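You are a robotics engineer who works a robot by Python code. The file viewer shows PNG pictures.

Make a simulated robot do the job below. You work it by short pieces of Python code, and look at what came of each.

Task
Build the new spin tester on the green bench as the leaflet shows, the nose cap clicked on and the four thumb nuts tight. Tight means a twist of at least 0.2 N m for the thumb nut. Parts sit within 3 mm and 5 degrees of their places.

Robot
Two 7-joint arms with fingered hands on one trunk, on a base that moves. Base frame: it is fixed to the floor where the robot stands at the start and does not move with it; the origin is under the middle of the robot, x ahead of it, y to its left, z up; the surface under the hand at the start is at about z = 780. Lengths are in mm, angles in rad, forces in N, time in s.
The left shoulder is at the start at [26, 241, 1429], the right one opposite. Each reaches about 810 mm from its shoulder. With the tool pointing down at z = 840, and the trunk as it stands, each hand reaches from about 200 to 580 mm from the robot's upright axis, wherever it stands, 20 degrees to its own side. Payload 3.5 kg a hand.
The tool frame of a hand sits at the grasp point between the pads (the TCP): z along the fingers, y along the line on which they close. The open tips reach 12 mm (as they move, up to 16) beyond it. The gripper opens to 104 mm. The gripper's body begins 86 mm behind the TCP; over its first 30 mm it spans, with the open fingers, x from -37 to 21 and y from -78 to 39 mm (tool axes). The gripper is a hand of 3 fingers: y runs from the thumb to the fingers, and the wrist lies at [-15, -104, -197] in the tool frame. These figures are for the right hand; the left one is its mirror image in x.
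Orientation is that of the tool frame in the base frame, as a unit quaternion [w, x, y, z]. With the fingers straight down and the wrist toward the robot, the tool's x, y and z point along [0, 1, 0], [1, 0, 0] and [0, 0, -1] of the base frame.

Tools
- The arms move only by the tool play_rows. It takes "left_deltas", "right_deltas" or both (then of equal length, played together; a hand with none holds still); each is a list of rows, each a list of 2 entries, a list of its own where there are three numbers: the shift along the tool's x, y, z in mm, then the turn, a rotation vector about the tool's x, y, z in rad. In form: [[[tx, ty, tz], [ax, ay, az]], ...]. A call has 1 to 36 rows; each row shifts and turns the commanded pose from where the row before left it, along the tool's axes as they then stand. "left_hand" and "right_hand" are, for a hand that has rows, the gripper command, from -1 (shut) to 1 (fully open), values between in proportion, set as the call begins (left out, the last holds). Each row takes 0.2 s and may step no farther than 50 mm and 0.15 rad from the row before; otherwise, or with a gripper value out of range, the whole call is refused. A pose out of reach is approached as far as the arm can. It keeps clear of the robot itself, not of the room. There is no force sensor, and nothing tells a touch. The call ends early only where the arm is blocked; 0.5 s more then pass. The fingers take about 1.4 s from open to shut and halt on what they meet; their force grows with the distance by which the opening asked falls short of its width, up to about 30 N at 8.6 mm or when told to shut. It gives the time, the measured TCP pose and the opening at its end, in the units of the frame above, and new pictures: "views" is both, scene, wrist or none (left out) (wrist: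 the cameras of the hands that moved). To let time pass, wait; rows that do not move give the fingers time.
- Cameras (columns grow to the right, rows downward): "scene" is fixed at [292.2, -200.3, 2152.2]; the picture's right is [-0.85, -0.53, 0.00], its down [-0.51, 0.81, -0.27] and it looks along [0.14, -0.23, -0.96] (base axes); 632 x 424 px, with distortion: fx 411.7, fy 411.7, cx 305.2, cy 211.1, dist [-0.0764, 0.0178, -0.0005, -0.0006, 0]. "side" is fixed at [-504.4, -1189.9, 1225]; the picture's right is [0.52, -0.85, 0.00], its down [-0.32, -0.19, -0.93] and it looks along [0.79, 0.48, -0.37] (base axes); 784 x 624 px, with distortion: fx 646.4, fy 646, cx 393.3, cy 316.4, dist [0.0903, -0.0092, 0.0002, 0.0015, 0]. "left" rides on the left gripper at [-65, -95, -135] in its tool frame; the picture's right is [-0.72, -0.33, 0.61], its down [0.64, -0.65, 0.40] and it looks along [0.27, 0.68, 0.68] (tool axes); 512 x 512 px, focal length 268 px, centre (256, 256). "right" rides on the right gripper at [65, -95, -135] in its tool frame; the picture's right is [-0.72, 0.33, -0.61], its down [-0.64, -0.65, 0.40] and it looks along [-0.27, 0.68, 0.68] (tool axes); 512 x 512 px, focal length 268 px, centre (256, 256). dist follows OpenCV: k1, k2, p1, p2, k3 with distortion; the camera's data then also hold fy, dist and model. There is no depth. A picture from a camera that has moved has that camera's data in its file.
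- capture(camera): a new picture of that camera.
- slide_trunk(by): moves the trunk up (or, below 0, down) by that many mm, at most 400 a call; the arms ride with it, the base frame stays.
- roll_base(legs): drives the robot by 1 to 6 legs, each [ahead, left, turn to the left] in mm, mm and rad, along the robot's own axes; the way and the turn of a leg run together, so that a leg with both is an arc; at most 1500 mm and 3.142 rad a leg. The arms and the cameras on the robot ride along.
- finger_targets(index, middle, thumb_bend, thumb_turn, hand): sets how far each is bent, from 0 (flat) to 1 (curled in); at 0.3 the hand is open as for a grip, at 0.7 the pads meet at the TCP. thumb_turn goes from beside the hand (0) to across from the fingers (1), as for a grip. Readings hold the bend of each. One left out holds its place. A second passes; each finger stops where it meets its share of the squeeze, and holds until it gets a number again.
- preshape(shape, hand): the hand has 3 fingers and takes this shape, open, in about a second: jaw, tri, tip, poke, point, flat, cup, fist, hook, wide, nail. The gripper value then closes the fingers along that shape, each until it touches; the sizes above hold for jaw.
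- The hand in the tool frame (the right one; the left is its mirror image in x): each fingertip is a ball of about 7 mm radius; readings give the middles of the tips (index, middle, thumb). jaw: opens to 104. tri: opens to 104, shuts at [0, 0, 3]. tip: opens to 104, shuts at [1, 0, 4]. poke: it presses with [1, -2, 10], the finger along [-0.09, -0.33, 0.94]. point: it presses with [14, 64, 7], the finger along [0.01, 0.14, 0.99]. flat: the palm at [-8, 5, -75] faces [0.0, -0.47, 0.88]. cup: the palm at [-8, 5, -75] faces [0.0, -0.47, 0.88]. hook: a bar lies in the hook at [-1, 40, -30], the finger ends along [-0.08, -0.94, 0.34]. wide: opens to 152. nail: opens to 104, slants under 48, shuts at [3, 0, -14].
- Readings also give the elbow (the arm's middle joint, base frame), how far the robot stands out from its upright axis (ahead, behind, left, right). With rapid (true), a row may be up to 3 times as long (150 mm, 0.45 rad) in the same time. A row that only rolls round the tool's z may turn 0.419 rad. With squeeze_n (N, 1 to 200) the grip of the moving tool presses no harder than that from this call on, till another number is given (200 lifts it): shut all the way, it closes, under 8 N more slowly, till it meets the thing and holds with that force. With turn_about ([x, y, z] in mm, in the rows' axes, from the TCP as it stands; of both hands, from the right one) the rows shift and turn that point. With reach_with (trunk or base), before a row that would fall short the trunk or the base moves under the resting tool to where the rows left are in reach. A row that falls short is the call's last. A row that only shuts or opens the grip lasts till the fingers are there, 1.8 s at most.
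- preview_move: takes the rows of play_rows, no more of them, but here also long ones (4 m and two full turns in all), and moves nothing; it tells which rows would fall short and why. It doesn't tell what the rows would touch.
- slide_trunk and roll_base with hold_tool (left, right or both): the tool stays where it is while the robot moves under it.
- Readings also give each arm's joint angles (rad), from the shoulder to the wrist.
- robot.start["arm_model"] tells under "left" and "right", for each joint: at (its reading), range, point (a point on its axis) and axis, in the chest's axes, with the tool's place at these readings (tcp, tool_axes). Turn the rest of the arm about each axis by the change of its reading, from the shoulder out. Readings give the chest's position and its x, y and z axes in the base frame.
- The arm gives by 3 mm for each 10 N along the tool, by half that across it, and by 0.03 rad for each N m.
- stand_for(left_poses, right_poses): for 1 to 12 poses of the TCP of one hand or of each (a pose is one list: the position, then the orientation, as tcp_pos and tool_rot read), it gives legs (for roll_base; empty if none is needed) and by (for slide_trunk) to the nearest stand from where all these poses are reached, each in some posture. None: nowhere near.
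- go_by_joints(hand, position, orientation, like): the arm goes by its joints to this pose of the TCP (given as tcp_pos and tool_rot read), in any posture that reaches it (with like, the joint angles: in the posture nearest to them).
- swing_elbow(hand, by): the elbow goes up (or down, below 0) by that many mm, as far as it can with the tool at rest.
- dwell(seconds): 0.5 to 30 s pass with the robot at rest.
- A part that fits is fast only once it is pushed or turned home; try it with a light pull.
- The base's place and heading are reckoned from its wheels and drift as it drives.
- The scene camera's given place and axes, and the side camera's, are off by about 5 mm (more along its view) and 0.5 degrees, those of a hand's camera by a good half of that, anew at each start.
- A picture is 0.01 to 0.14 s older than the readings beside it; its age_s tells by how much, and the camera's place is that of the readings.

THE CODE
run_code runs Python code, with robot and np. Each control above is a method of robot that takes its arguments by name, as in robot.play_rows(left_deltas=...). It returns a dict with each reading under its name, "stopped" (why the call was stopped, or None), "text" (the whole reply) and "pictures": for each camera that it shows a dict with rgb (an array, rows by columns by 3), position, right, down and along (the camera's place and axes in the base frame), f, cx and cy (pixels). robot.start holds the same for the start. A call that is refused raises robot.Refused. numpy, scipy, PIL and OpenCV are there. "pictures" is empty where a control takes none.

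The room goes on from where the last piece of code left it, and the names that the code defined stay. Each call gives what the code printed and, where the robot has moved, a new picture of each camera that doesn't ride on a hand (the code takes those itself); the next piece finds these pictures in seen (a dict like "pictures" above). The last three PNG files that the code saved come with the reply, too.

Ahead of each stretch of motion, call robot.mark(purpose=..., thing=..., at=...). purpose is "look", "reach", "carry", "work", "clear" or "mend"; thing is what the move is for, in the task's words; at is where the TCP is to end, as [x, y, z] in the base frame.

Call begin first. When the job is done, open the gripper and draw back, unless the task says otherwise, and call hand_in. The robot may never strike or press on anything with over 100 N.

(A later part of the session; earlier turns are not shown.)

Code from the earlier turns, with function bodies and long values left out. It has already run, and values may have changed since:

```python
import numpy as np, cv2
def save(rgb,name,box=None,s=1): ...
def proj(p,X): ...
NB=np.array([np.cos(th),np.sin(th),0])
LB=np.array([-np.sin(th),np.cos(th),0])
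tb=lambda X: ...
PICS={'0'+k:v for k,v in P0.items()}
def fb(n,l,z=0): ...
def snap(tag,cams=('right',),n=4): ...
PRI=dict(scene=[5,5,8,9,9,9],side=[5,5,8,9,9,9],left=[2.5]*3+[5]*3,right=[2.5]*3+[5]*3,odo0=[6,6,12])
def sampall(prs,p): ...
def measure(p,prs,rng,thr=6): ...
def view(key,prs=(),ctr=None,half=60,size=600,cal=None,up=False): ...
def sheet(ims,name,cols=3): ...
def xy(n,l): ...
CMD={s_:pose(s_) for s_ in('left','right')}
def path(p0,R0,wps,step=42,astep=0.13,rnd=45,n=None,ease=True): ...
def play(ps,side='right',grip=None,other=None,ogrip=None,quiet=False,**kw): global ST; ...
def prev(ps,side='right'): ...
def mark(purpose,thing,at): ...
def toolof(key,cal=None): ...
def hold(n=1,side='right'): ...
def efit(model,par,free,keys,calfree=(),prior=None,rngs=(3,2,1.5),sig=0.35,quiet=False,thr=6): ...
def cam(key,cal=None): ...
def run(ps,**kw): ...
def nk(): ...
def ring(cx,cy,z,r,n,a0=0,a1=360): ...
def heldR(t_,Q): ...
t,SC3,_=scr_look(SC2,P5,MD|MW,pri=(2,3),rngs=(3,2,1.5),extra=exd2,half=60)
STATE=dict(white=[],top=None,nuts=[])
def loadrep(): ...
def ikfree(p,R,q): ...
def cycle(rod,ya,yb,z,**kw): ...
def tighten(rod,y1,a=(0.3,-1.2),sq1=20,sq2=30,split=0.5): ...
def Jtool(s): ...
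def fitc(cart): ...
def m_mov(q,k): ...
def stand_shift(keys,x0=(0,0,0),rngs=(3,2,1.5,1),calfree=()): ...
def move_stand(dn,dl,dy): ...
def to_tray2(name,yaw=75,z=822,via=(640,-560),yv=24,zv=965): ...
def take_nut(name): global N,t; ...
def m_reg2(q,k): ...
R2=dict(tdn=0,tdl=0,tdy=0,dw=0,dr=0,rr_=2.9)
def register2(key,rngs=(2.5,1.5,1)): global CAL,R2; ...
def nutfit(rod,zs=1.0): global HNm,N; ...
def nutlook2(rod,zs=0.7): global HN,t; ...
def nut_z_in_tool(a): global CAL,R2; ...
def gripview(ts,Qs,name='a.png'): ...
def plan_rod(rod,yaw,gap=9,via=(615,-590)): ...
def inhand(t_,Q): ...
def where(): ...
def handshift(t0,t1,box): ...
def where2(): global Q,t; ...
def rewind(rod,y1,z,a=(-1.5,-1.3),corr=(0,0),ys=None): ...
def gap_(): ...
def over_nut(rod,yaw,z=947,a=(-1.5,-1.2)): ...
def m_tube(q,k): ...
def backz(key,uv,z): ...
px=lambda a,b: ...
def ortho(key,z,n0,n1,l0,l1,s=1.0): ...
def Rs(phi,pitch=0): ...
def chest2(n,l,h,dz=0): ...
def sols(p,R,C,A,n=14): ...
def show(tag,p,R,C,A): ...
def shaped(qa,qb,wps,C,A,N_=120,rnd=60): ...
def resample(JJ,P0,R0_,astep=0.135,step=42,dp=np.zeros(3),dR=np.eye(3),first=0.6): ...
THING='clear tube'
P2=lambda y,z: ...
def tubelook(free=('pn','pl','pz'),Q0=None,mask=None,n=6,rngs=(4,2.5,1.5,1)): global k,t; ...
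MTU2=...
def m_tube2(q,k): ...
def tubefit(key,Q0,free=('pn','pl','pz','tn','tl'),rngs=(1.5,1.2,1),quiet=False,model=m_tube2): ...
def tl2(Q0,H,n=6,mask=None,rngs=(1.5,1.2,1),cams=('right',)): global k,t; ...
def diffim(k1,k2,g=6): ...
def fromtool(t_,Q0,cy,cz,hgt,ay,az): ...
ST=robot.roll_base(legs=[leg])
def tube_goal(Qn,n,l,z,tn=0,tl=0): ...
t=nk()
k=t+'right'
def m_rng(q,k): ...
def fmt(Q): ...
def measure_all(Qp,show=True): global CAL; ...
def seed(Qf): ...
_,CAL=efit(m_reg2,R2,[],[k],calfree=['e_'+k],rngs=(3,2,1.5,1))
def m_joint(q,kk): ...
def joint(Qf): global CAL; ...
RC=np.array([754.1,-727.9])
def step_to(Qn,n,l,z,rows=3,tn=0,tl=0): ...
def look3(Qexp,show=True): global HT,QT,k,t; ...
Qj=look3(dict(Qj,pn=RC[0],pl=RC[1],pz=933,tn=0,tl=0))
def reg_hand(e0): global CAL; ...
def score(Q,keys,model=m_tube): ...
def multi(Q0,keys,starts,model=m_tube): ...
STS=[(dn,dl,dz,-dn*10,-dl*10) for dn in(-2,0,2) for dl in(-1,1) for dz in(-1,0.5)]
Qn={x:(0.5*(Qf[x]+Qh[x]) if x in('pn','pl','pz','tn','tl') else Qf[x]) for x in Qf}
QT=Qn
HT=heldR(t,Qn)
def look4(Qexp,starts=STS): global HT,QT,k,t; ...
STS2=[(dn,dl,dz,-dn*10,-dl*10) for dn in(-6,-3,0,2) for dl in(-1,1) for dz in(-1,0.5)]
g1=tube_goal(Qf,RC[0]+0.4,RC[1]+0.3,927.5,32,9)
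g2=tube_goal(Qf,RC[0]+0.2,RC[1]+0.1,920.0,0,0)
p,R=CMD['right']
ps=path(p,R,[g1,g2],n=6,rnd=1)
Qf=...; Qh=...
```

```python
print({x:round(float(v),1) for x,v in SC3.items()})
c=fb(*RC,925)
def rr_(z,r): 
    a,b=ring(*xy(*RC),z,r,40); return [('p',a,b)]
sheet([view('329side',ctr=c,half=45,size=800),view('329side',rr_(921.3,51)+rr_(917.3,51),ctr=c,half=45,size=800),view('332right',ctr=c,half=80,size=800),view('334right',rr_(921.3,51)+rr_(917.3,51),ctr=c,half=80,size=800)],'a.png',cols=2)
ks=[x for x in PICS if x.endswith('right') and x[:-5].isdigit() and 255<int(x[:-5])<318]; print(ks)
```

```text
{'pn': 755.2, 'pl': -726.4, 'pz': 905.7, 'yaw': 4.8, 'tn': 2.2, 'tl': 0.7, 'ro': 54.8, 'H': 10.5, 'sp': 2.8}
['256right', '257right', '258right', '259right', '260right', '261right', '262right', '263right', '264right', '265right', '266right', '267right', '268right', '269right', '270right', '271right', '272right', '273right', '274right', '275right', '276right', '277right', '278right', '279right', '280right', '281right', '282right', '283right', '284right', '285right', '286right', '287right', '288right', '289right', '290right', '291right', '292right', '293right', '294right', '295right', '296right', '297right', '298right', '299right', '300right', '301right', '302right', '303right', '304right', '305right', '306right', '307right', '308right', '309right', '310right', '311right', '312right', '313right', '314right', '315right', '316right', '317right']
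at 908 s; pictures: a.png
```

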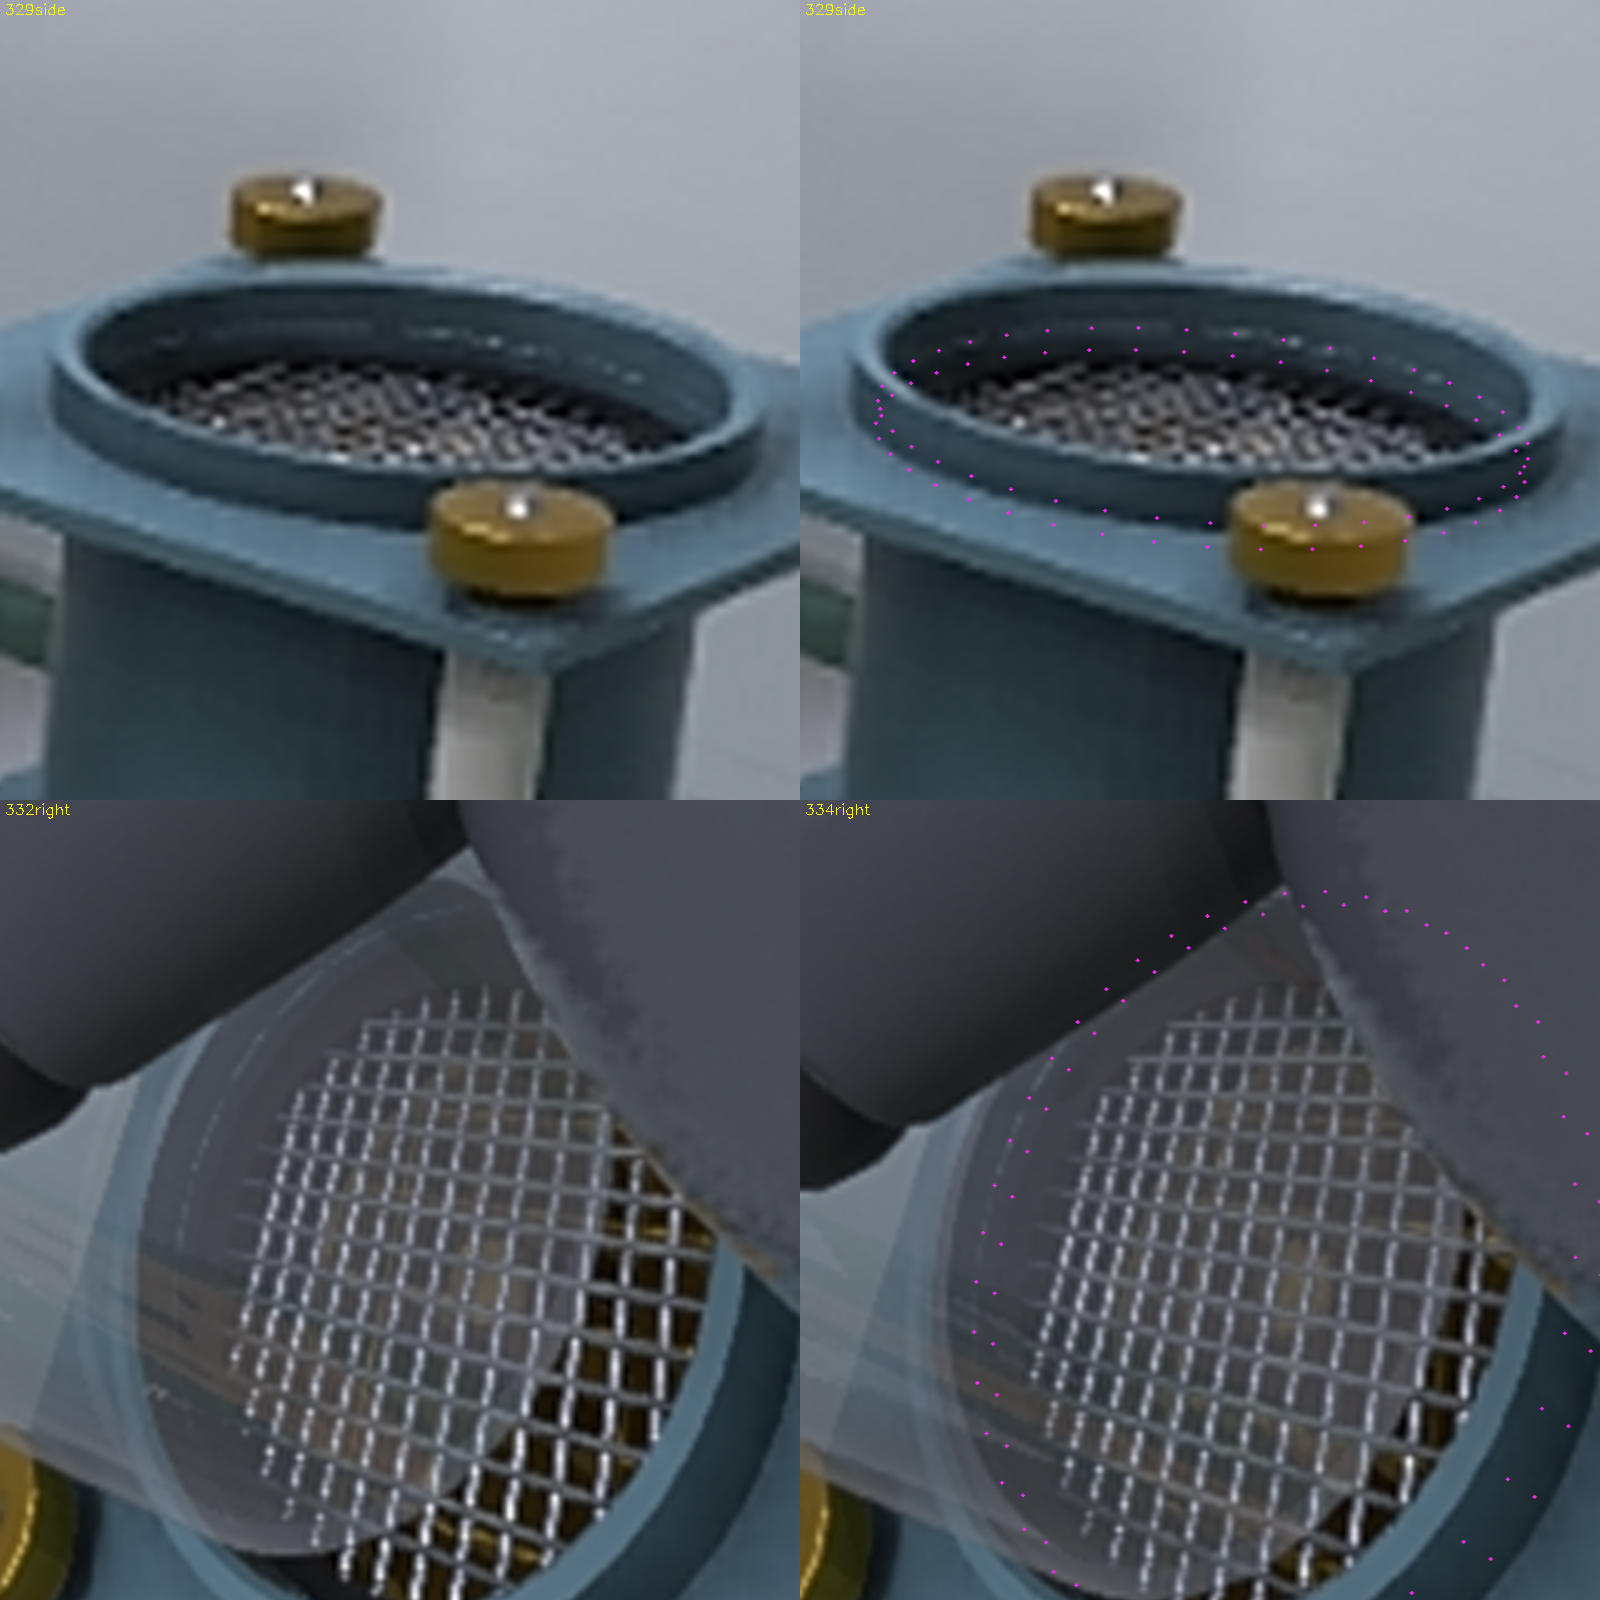

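```python
ps=step_to(Qf,RC[0],RC[1],913.3,rows=4); mark('work',THING,ps[-1][0]); run(ps)
Qf,Qh=look4(dict(Qf,pn=RC[0],pl=RC[1],pz=916.5,tn=0,tl=0),[(0,0,0,0,0),(-1,0,1,15,5),(-1,-1,2,0,0),(0,0,-2,0,0),(1,0,0,-10,0)])
stand_shift([t+'side']);
```

```text
d [ 0.49  0.98 -6.33]
right t=909.2 at [ 738.72 -739.29 1013.6 ] yaw -74.0 meas-cmd [11.31 -4.15 -4.03] rot [ 0.42 -0.52 -2.47] w=109.1 q=[-0.271, 0.288, 0.019, 1.426, 1.569, 1.306, 0.623] chest z 1387.7 stopped=None
tcp [ 744.78 -733.68 1013.78] 109.1 [[6.0, 59.3, 2.4], [-10.8, 60.0, 3.3], [0.8, -61.6, -0.4]]
157.4 {'pn': 753.2, 'pl': -727.6, 'pz': 915.6, 'tn': 8.1, 'tl': 3.1}
157.0 {'pn': 753.2, 'pl': -727.6, 'pz': 915.6, 'tn': 8.4, 'tl': 3.0}
156.7 {'pn': 753.3, 'pl': -727.6, 'pz': 915.6, 'tn': 8.0, 'tl': 3.3}
156.5 {'pn': 753.3, 'pl': -727.6, 'pz': 915.6, 'tn': 7.8, 'tl': 3.3}
52.9 {'pn': 756.6, 'pl': -727.3, 'pz': 914.1, 'tn': -4.7, 'tl': -7.7}
43.2 {'pn': 753.7, 'pl': -726.2, 'pz': 914.5, 'tn': 7.1, 'tl': -11.4}
34.0 {'pn': 752.2, 'pl': -728.0, 'pz': 915.3, 'tn': 14.8, 'tl': 0.3}
33.7 {'pn': 752.3, 'pl': -727.9, 'pz': 915.3, 'tn': 14.5, 'tl': -0.2}
foot in tool [-98.1  -3.1 -10.9] [976.  -3. 218.]
dn=-0.38(0.20)  dl=0.49(0.16)  dy=0.16(0.11)
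    336side 298/328 med 0.27;
at 909 s; pictures: scene, side, a.png
```

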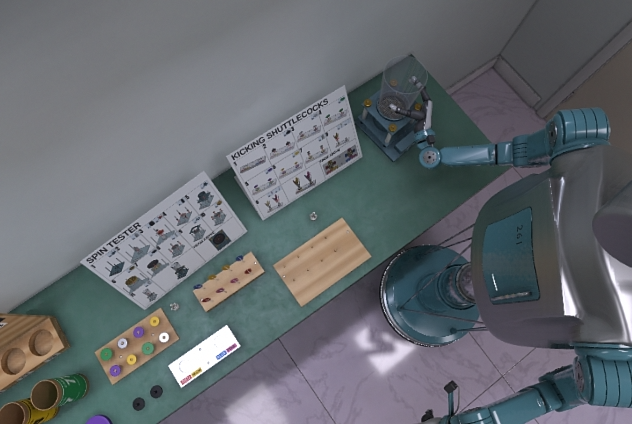

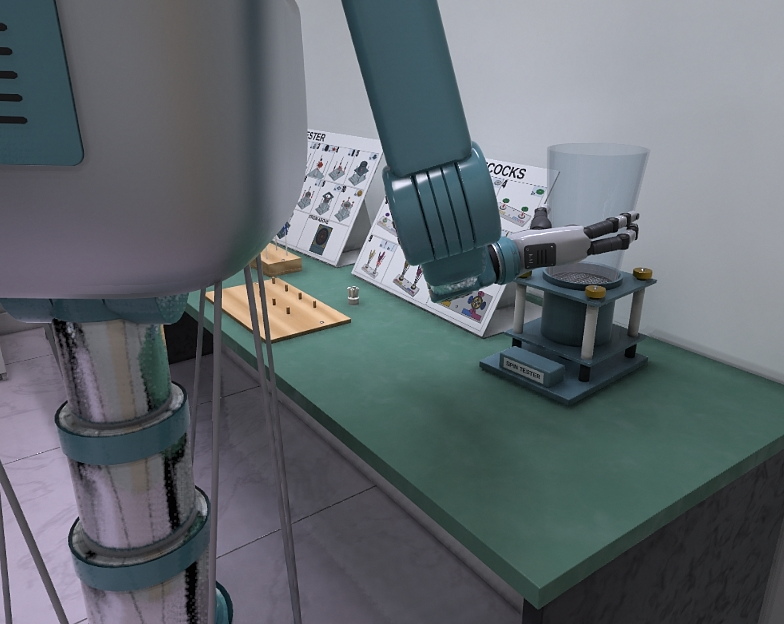

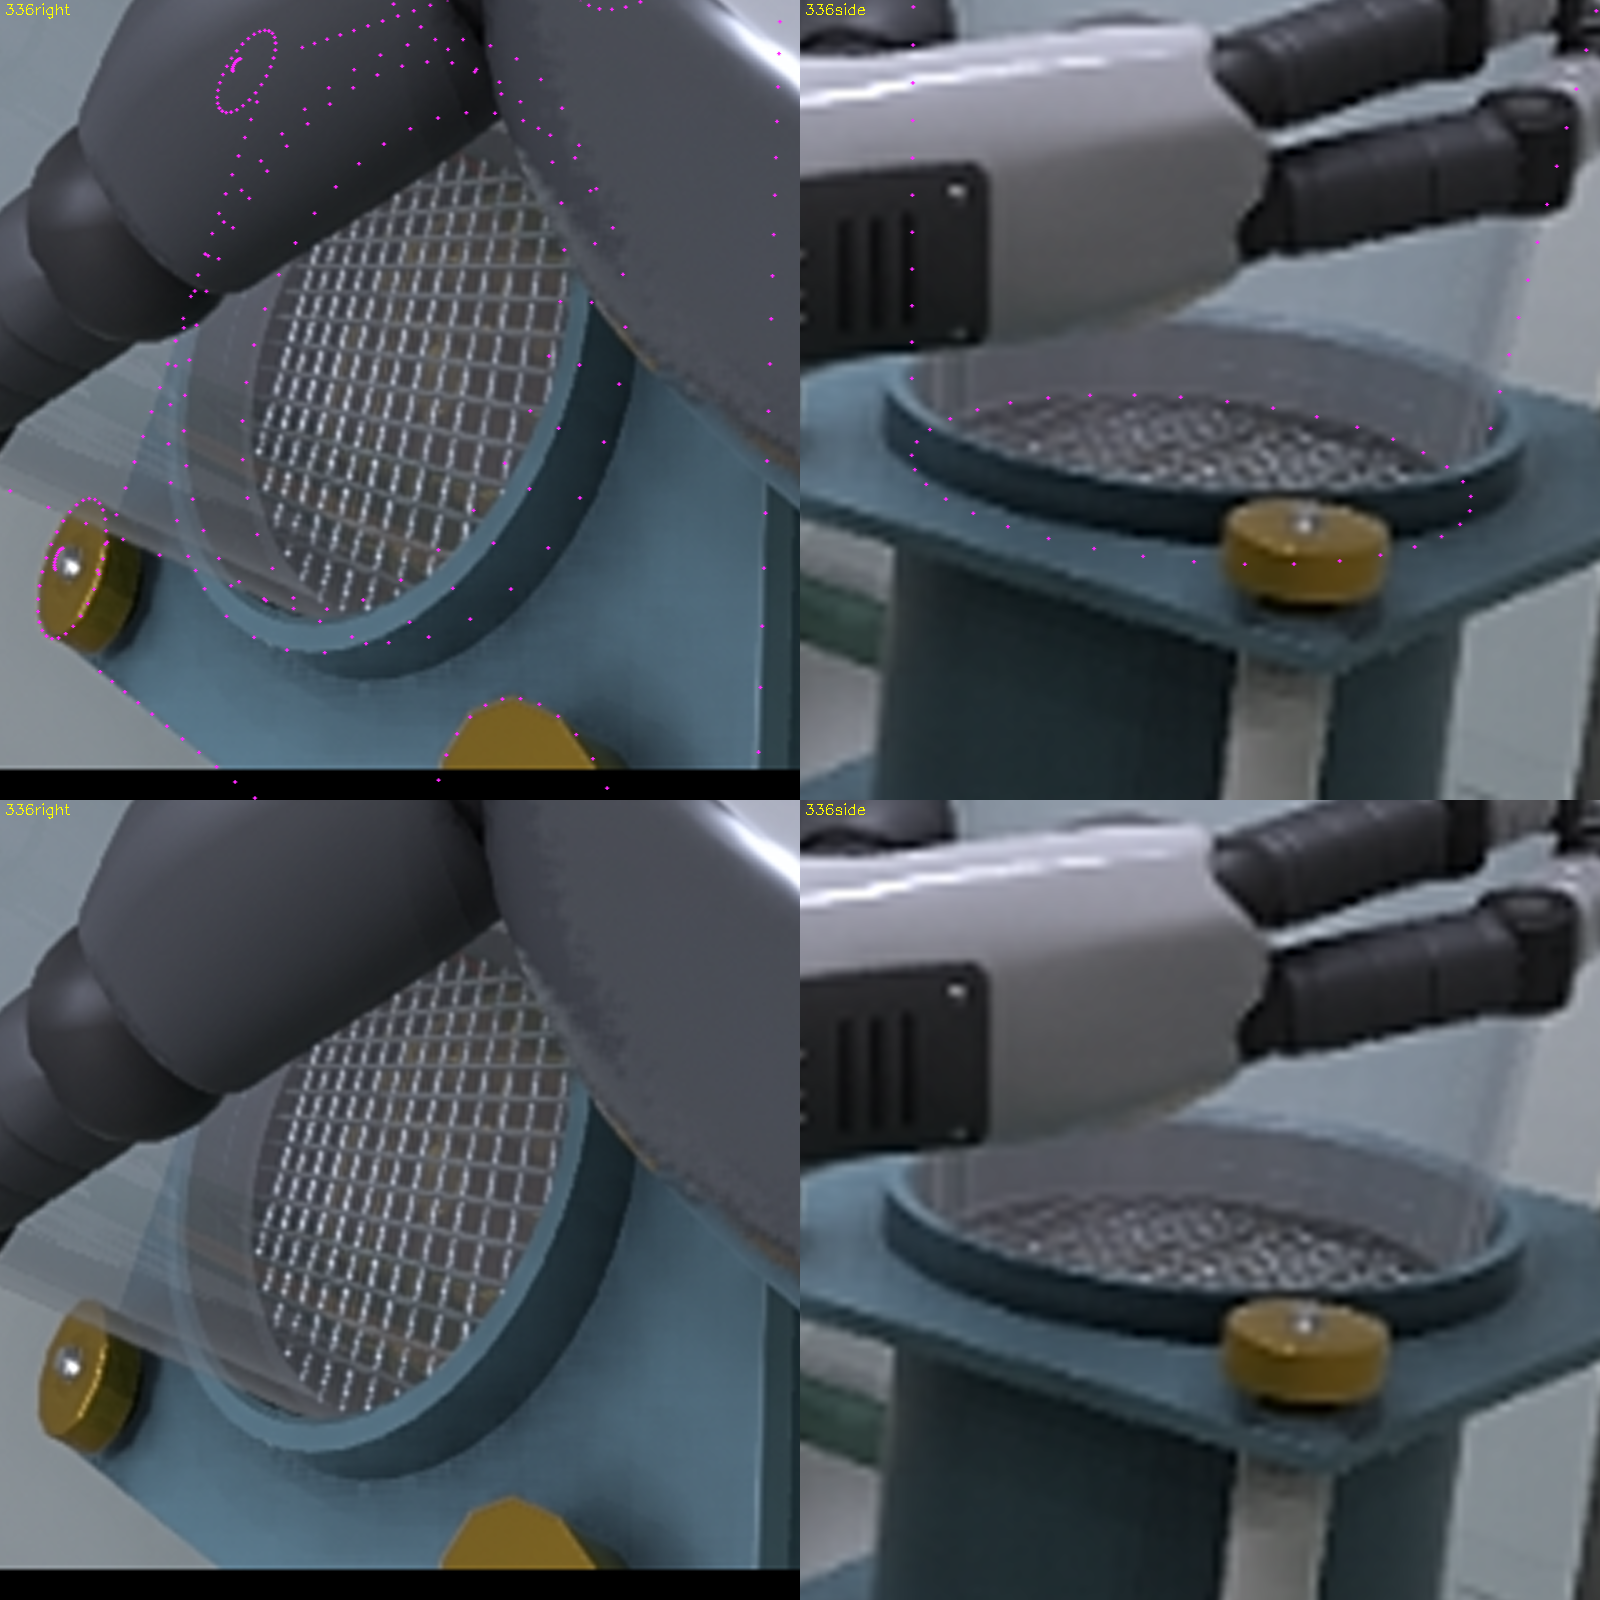

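```python
p,R=CMD['right']; u=R[:,2].copy(); u[2]=0; u/=np.linalg.norm(u)
goal=p-150*u+[0,0,45]
ps=path(p,R,[(p-60*u+[0,0,8],R),(goal,R)],step=30,rnd=30); print(prev(ps).split('\n')[0])
mark('clear',THING,goal)
play(hold(1),grip=0.85); print(ST['right_fingertips'])
if ST['right_width']>130: run(ps)
t=nk(); e0=CAL['e_'+k].copy(); snap(t,('right','side','scene'),8); k=t+'right'; CAL['e_'+k]=e0
Qf=multi(Qf,[t+'side',t+'scene'],[(0,0,0,0,0),(1,0,0,-8,0),(0,0,1,0,0)]); stand_shift([t+'side'])
save(PICS[k]['rgb'],'b.png',s=2)
c=fb(*RC,950); sheet([view(t+'side',ctr=c,half=150,size=900),view(t+'scene',ctr=c,half=65,size=900)],'a.png',cols=2)
```

```text
every row is in reach
right t=910.7 at [ 739.97 -738.66 1012.3 ] yaw -74.1 meas-cmd [12.56 -3.52 -5.33] rot [ 0.95  2.64 -3.76] w=142.5 q=[-0.269, 0.286, 0.017, 1.421, 1.569, 1.306, 0.625] chest z 1387.6 stopped=None
[[5.8, 75.6, -9.7], [-11.2, 77.1, -6.9], [0.1, -78.3, -9.5]]
right t=912.5 at [ 593.62 -779.82 1057.6 ] yaw -74.1 meas-cmd [10.27 -2.89 -5.03] rot [ 0.95  2.64 -3.76] w=142.7 q=[-0.707, 0.239, -0.119, 1.888, 1.491, 1.543, 0.571] chest z 1387.8 stopped=None
163.3 {'pn': 753.3, 'pl': -727.3, 'pz': 915.6, 'tn': 8.2, 'tl': 2.4}
163.3 {'pn': 753.3, 'pl': -727.3, 'pz': 915.6, 'tn': 8.3, 'tl': 2.4}
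162.9 {'pn': 753.3, 'pl': -727.3, 'pz': 915.6, 'tn': 8.3, 'tl': 2.4}
dn=-0.18(0.18)  dl=0.70(0.15)  dy=0.16(0.11)
    337side 302/328 med 0.22;
at 912 s; pictures: scene, side, b.png, a.png
```

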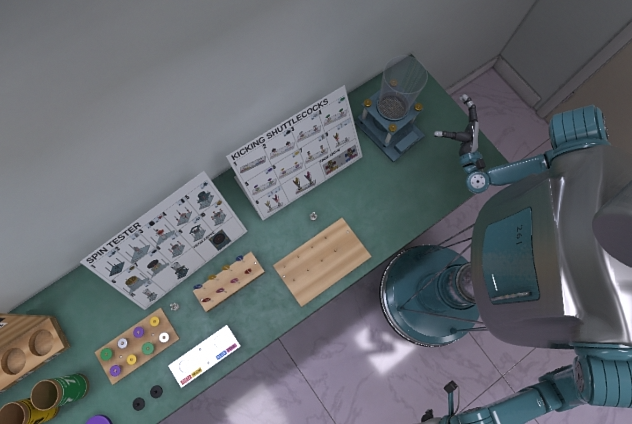

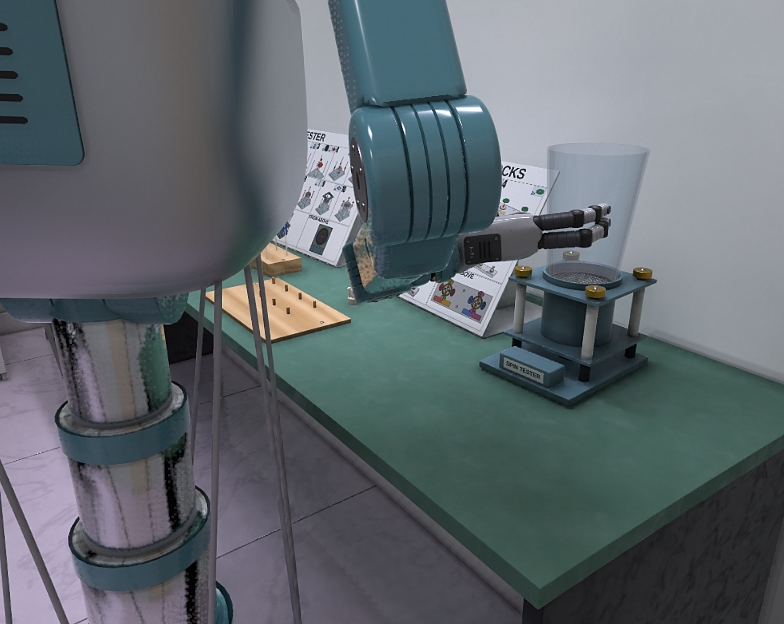

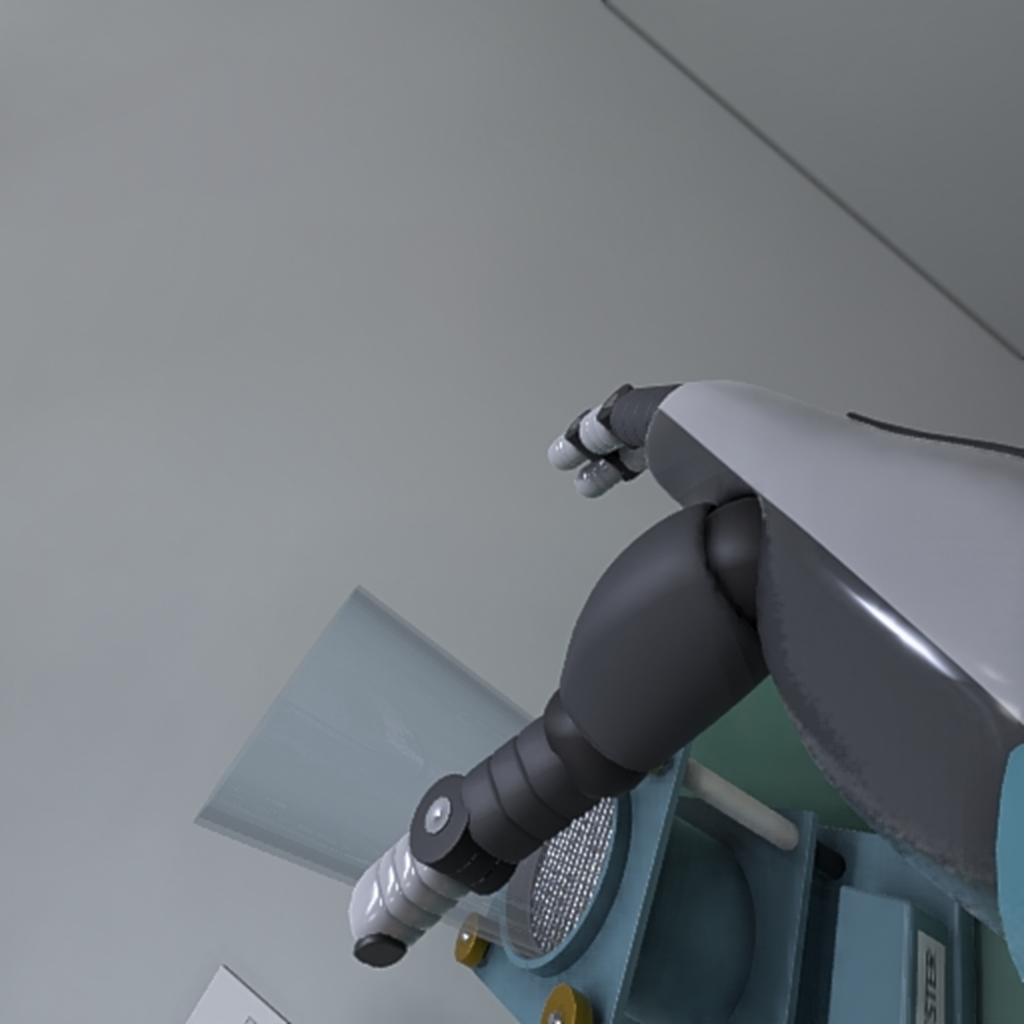

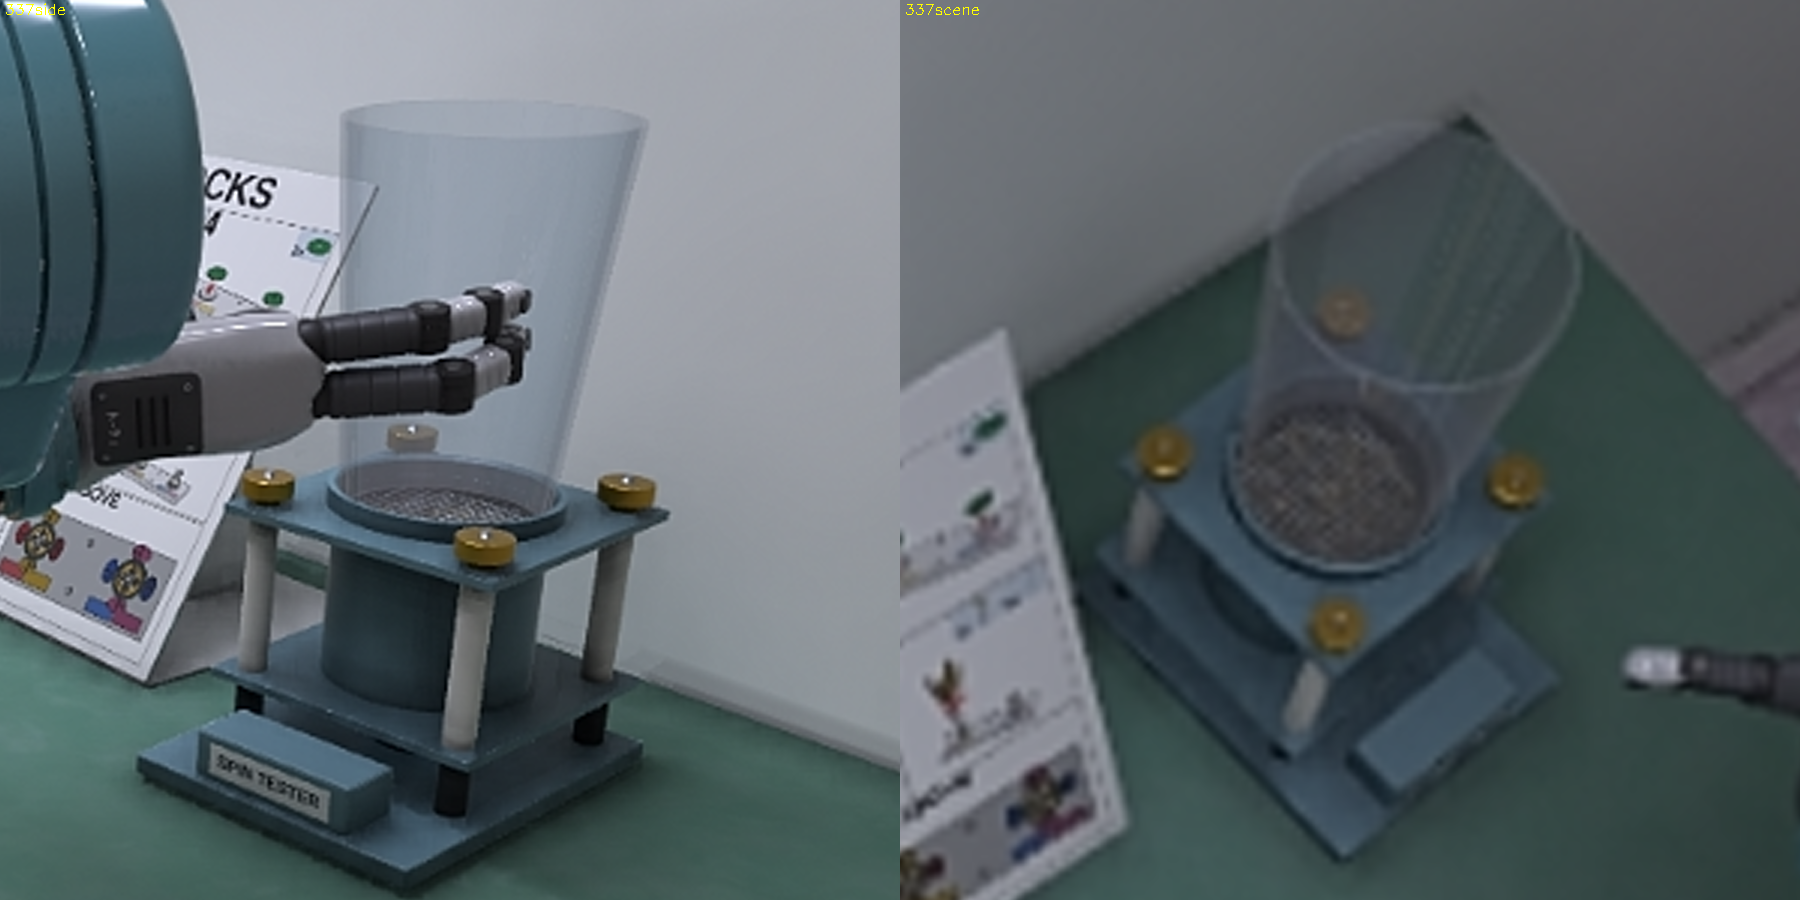

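```python
s0=robot.start['pictures']; print(list(s0))
a=s0['scene']['rgb']; b=PICS[t+'scene']['rgb']
save(np.vstack([a,b]),'a.png',s=1.8)
# rectified leaflet from the pictures taken beside it
def rect(key,l0,l1,z0,z1,s=2.6):
    p=cam(key); L,Z=np.meshgrid(np.arange(l0,l1,-1/s),np.arange(z1,z0,-0.87/s)); X=np.array([fb(695+0.565*(z-784),l,z) for l,z in zip(L.ravel(),Z.ravel())]) if 0 else (695+0.565*(Z.ravel()-784))[:,None]*NB+L.ravel()[:,None]*LB+np.c_[0*Z.ravel(),0*Z.ravel(),Z.ravel()]
    uv=proj(p,X).astype(np.float32); return cv2.remap(p['rgb'],uv[:,0].reshape(L.shape),uv[:,1].reshape(L.shape),cv2.INTER_CUBIC)
save(np.vstack([rect('328right',340,-140,780,1050),rect(t+'scene',340,-140,780,1050)]),'b.png')
print([ (r,x) for r,x in STATE.items() if r in('nuts','white')])
```

```text
['scene', 'right', 'left', 'side']
[('white', ['BR', 'BL', 'FR', 'FL']), ('nuts', ['FR', 'BL', 'BR', 'FL'])]
at 912 s; pictures: a.png, b.png
```

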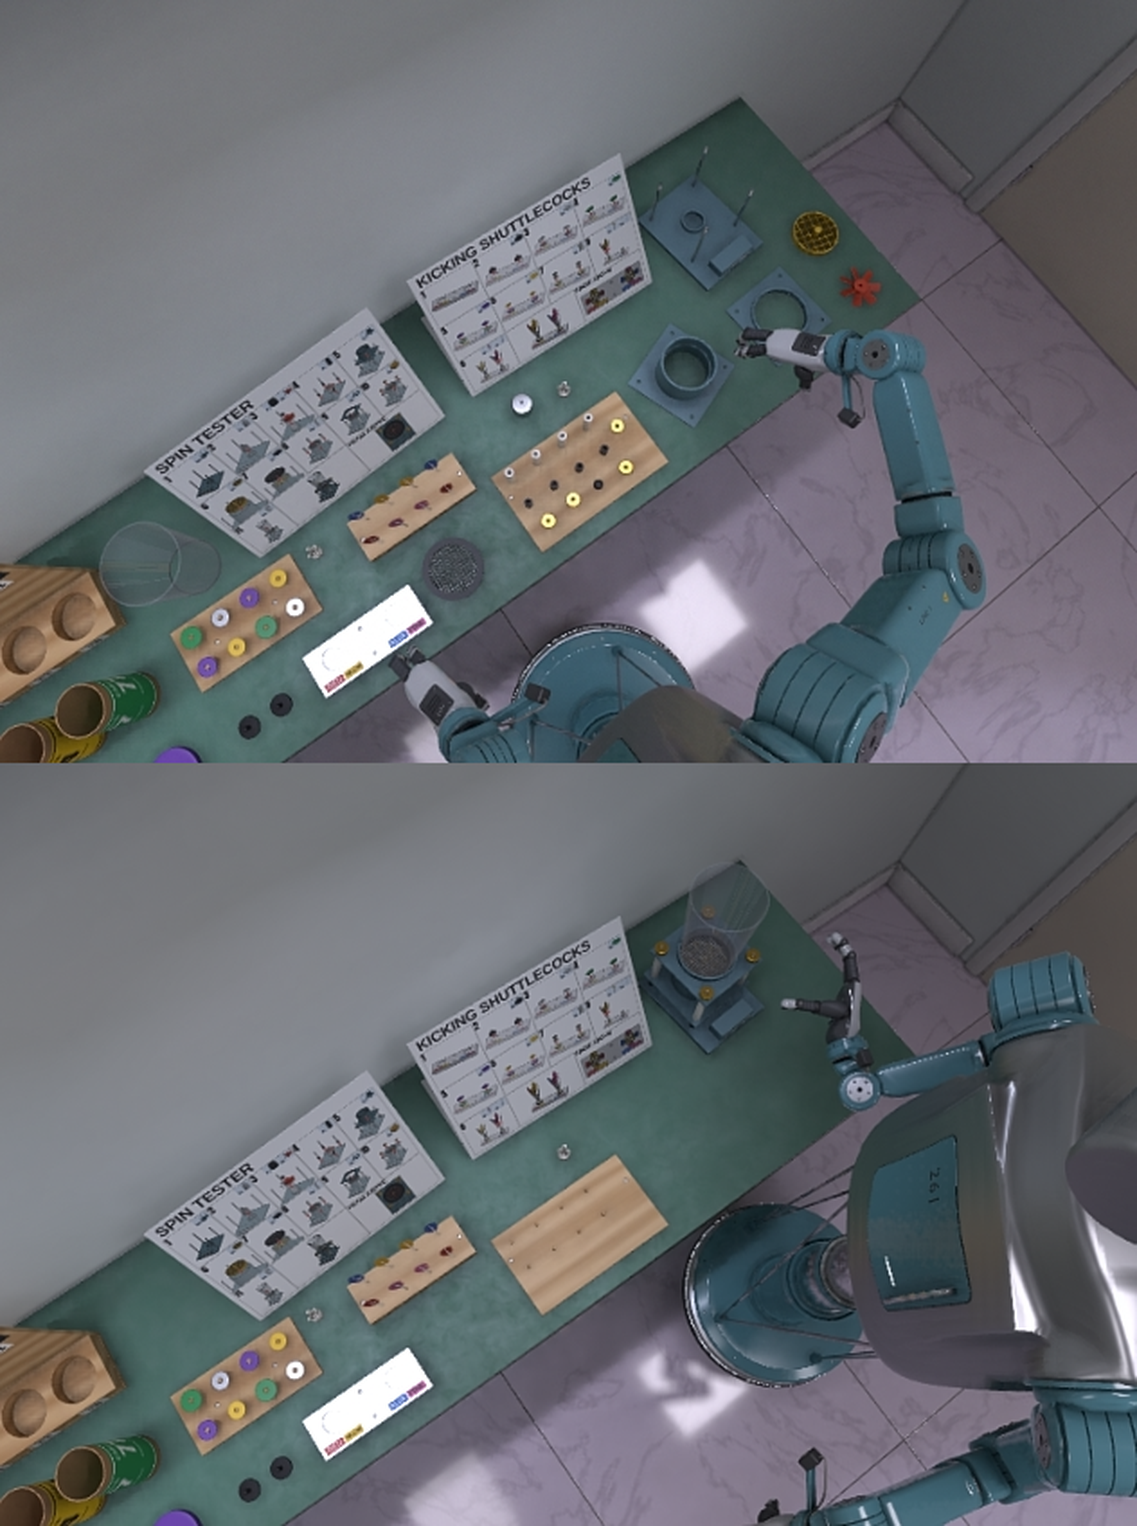

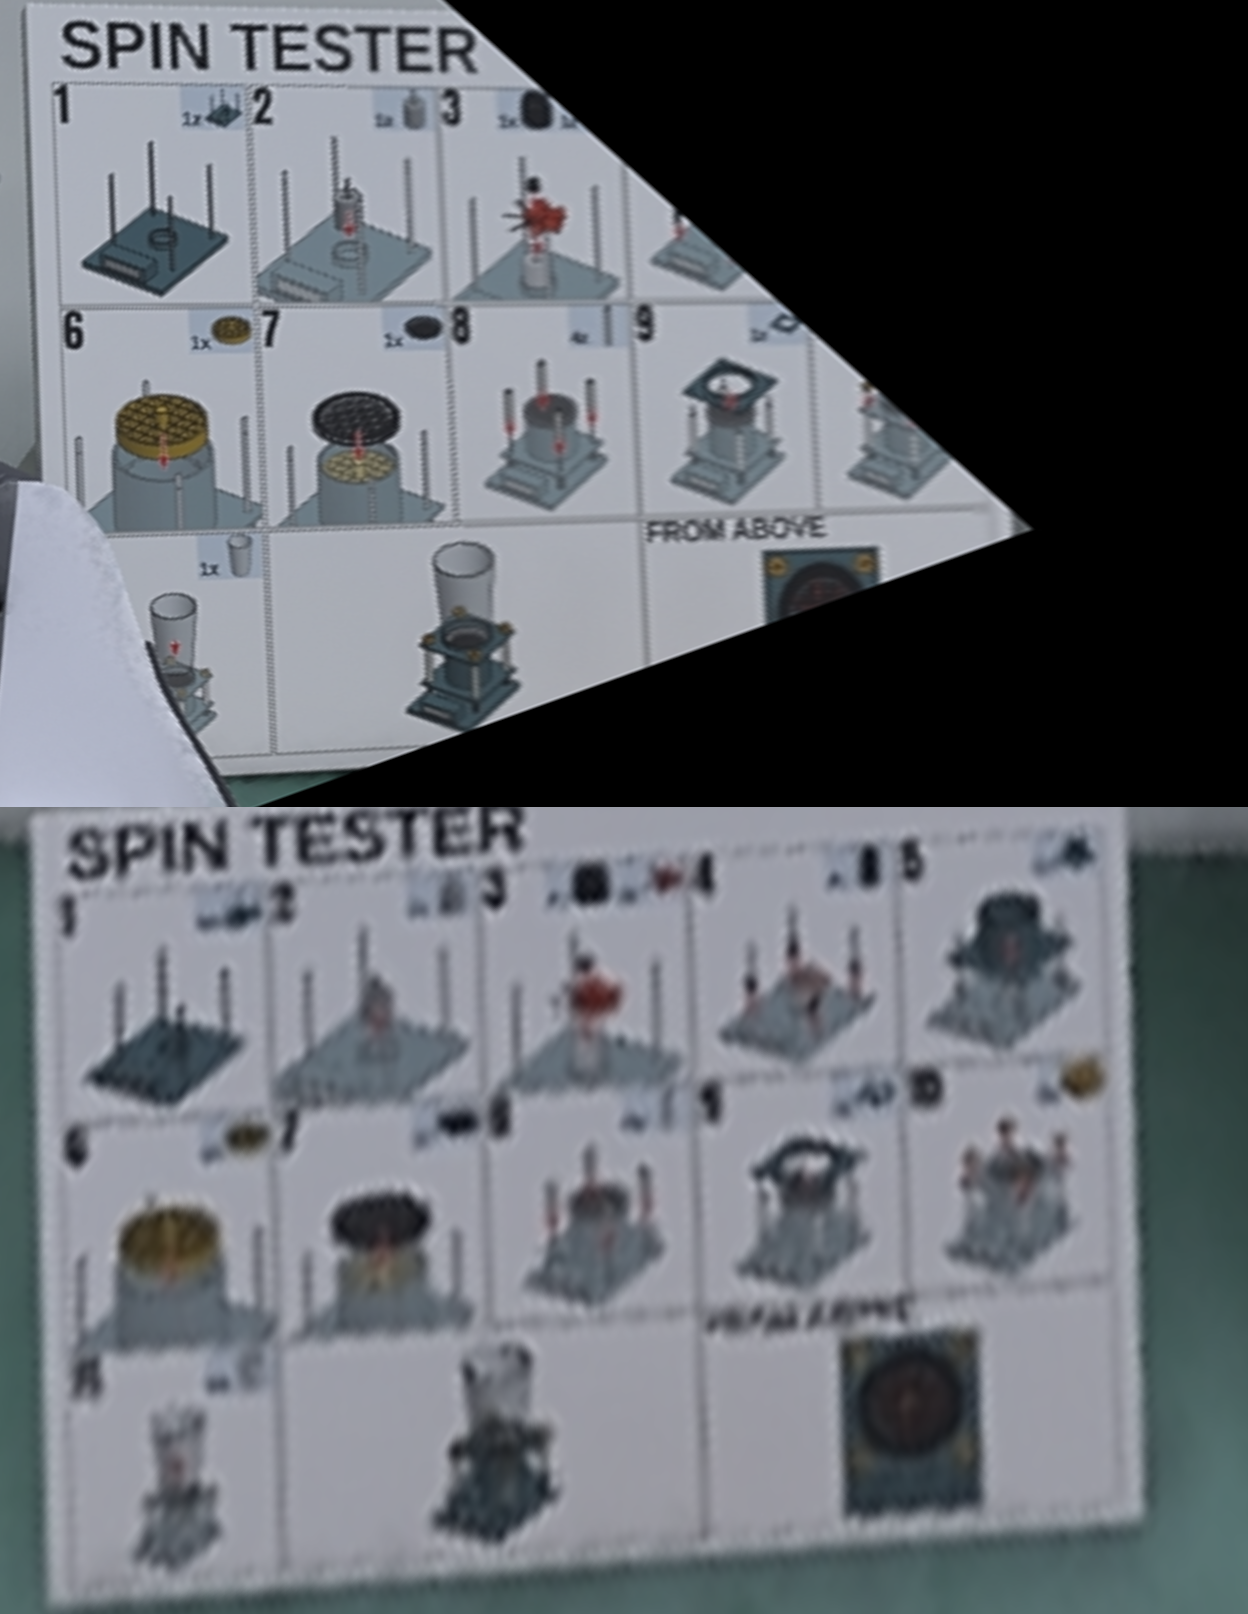

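Request:
hand_in()

```text
Handed in.
```

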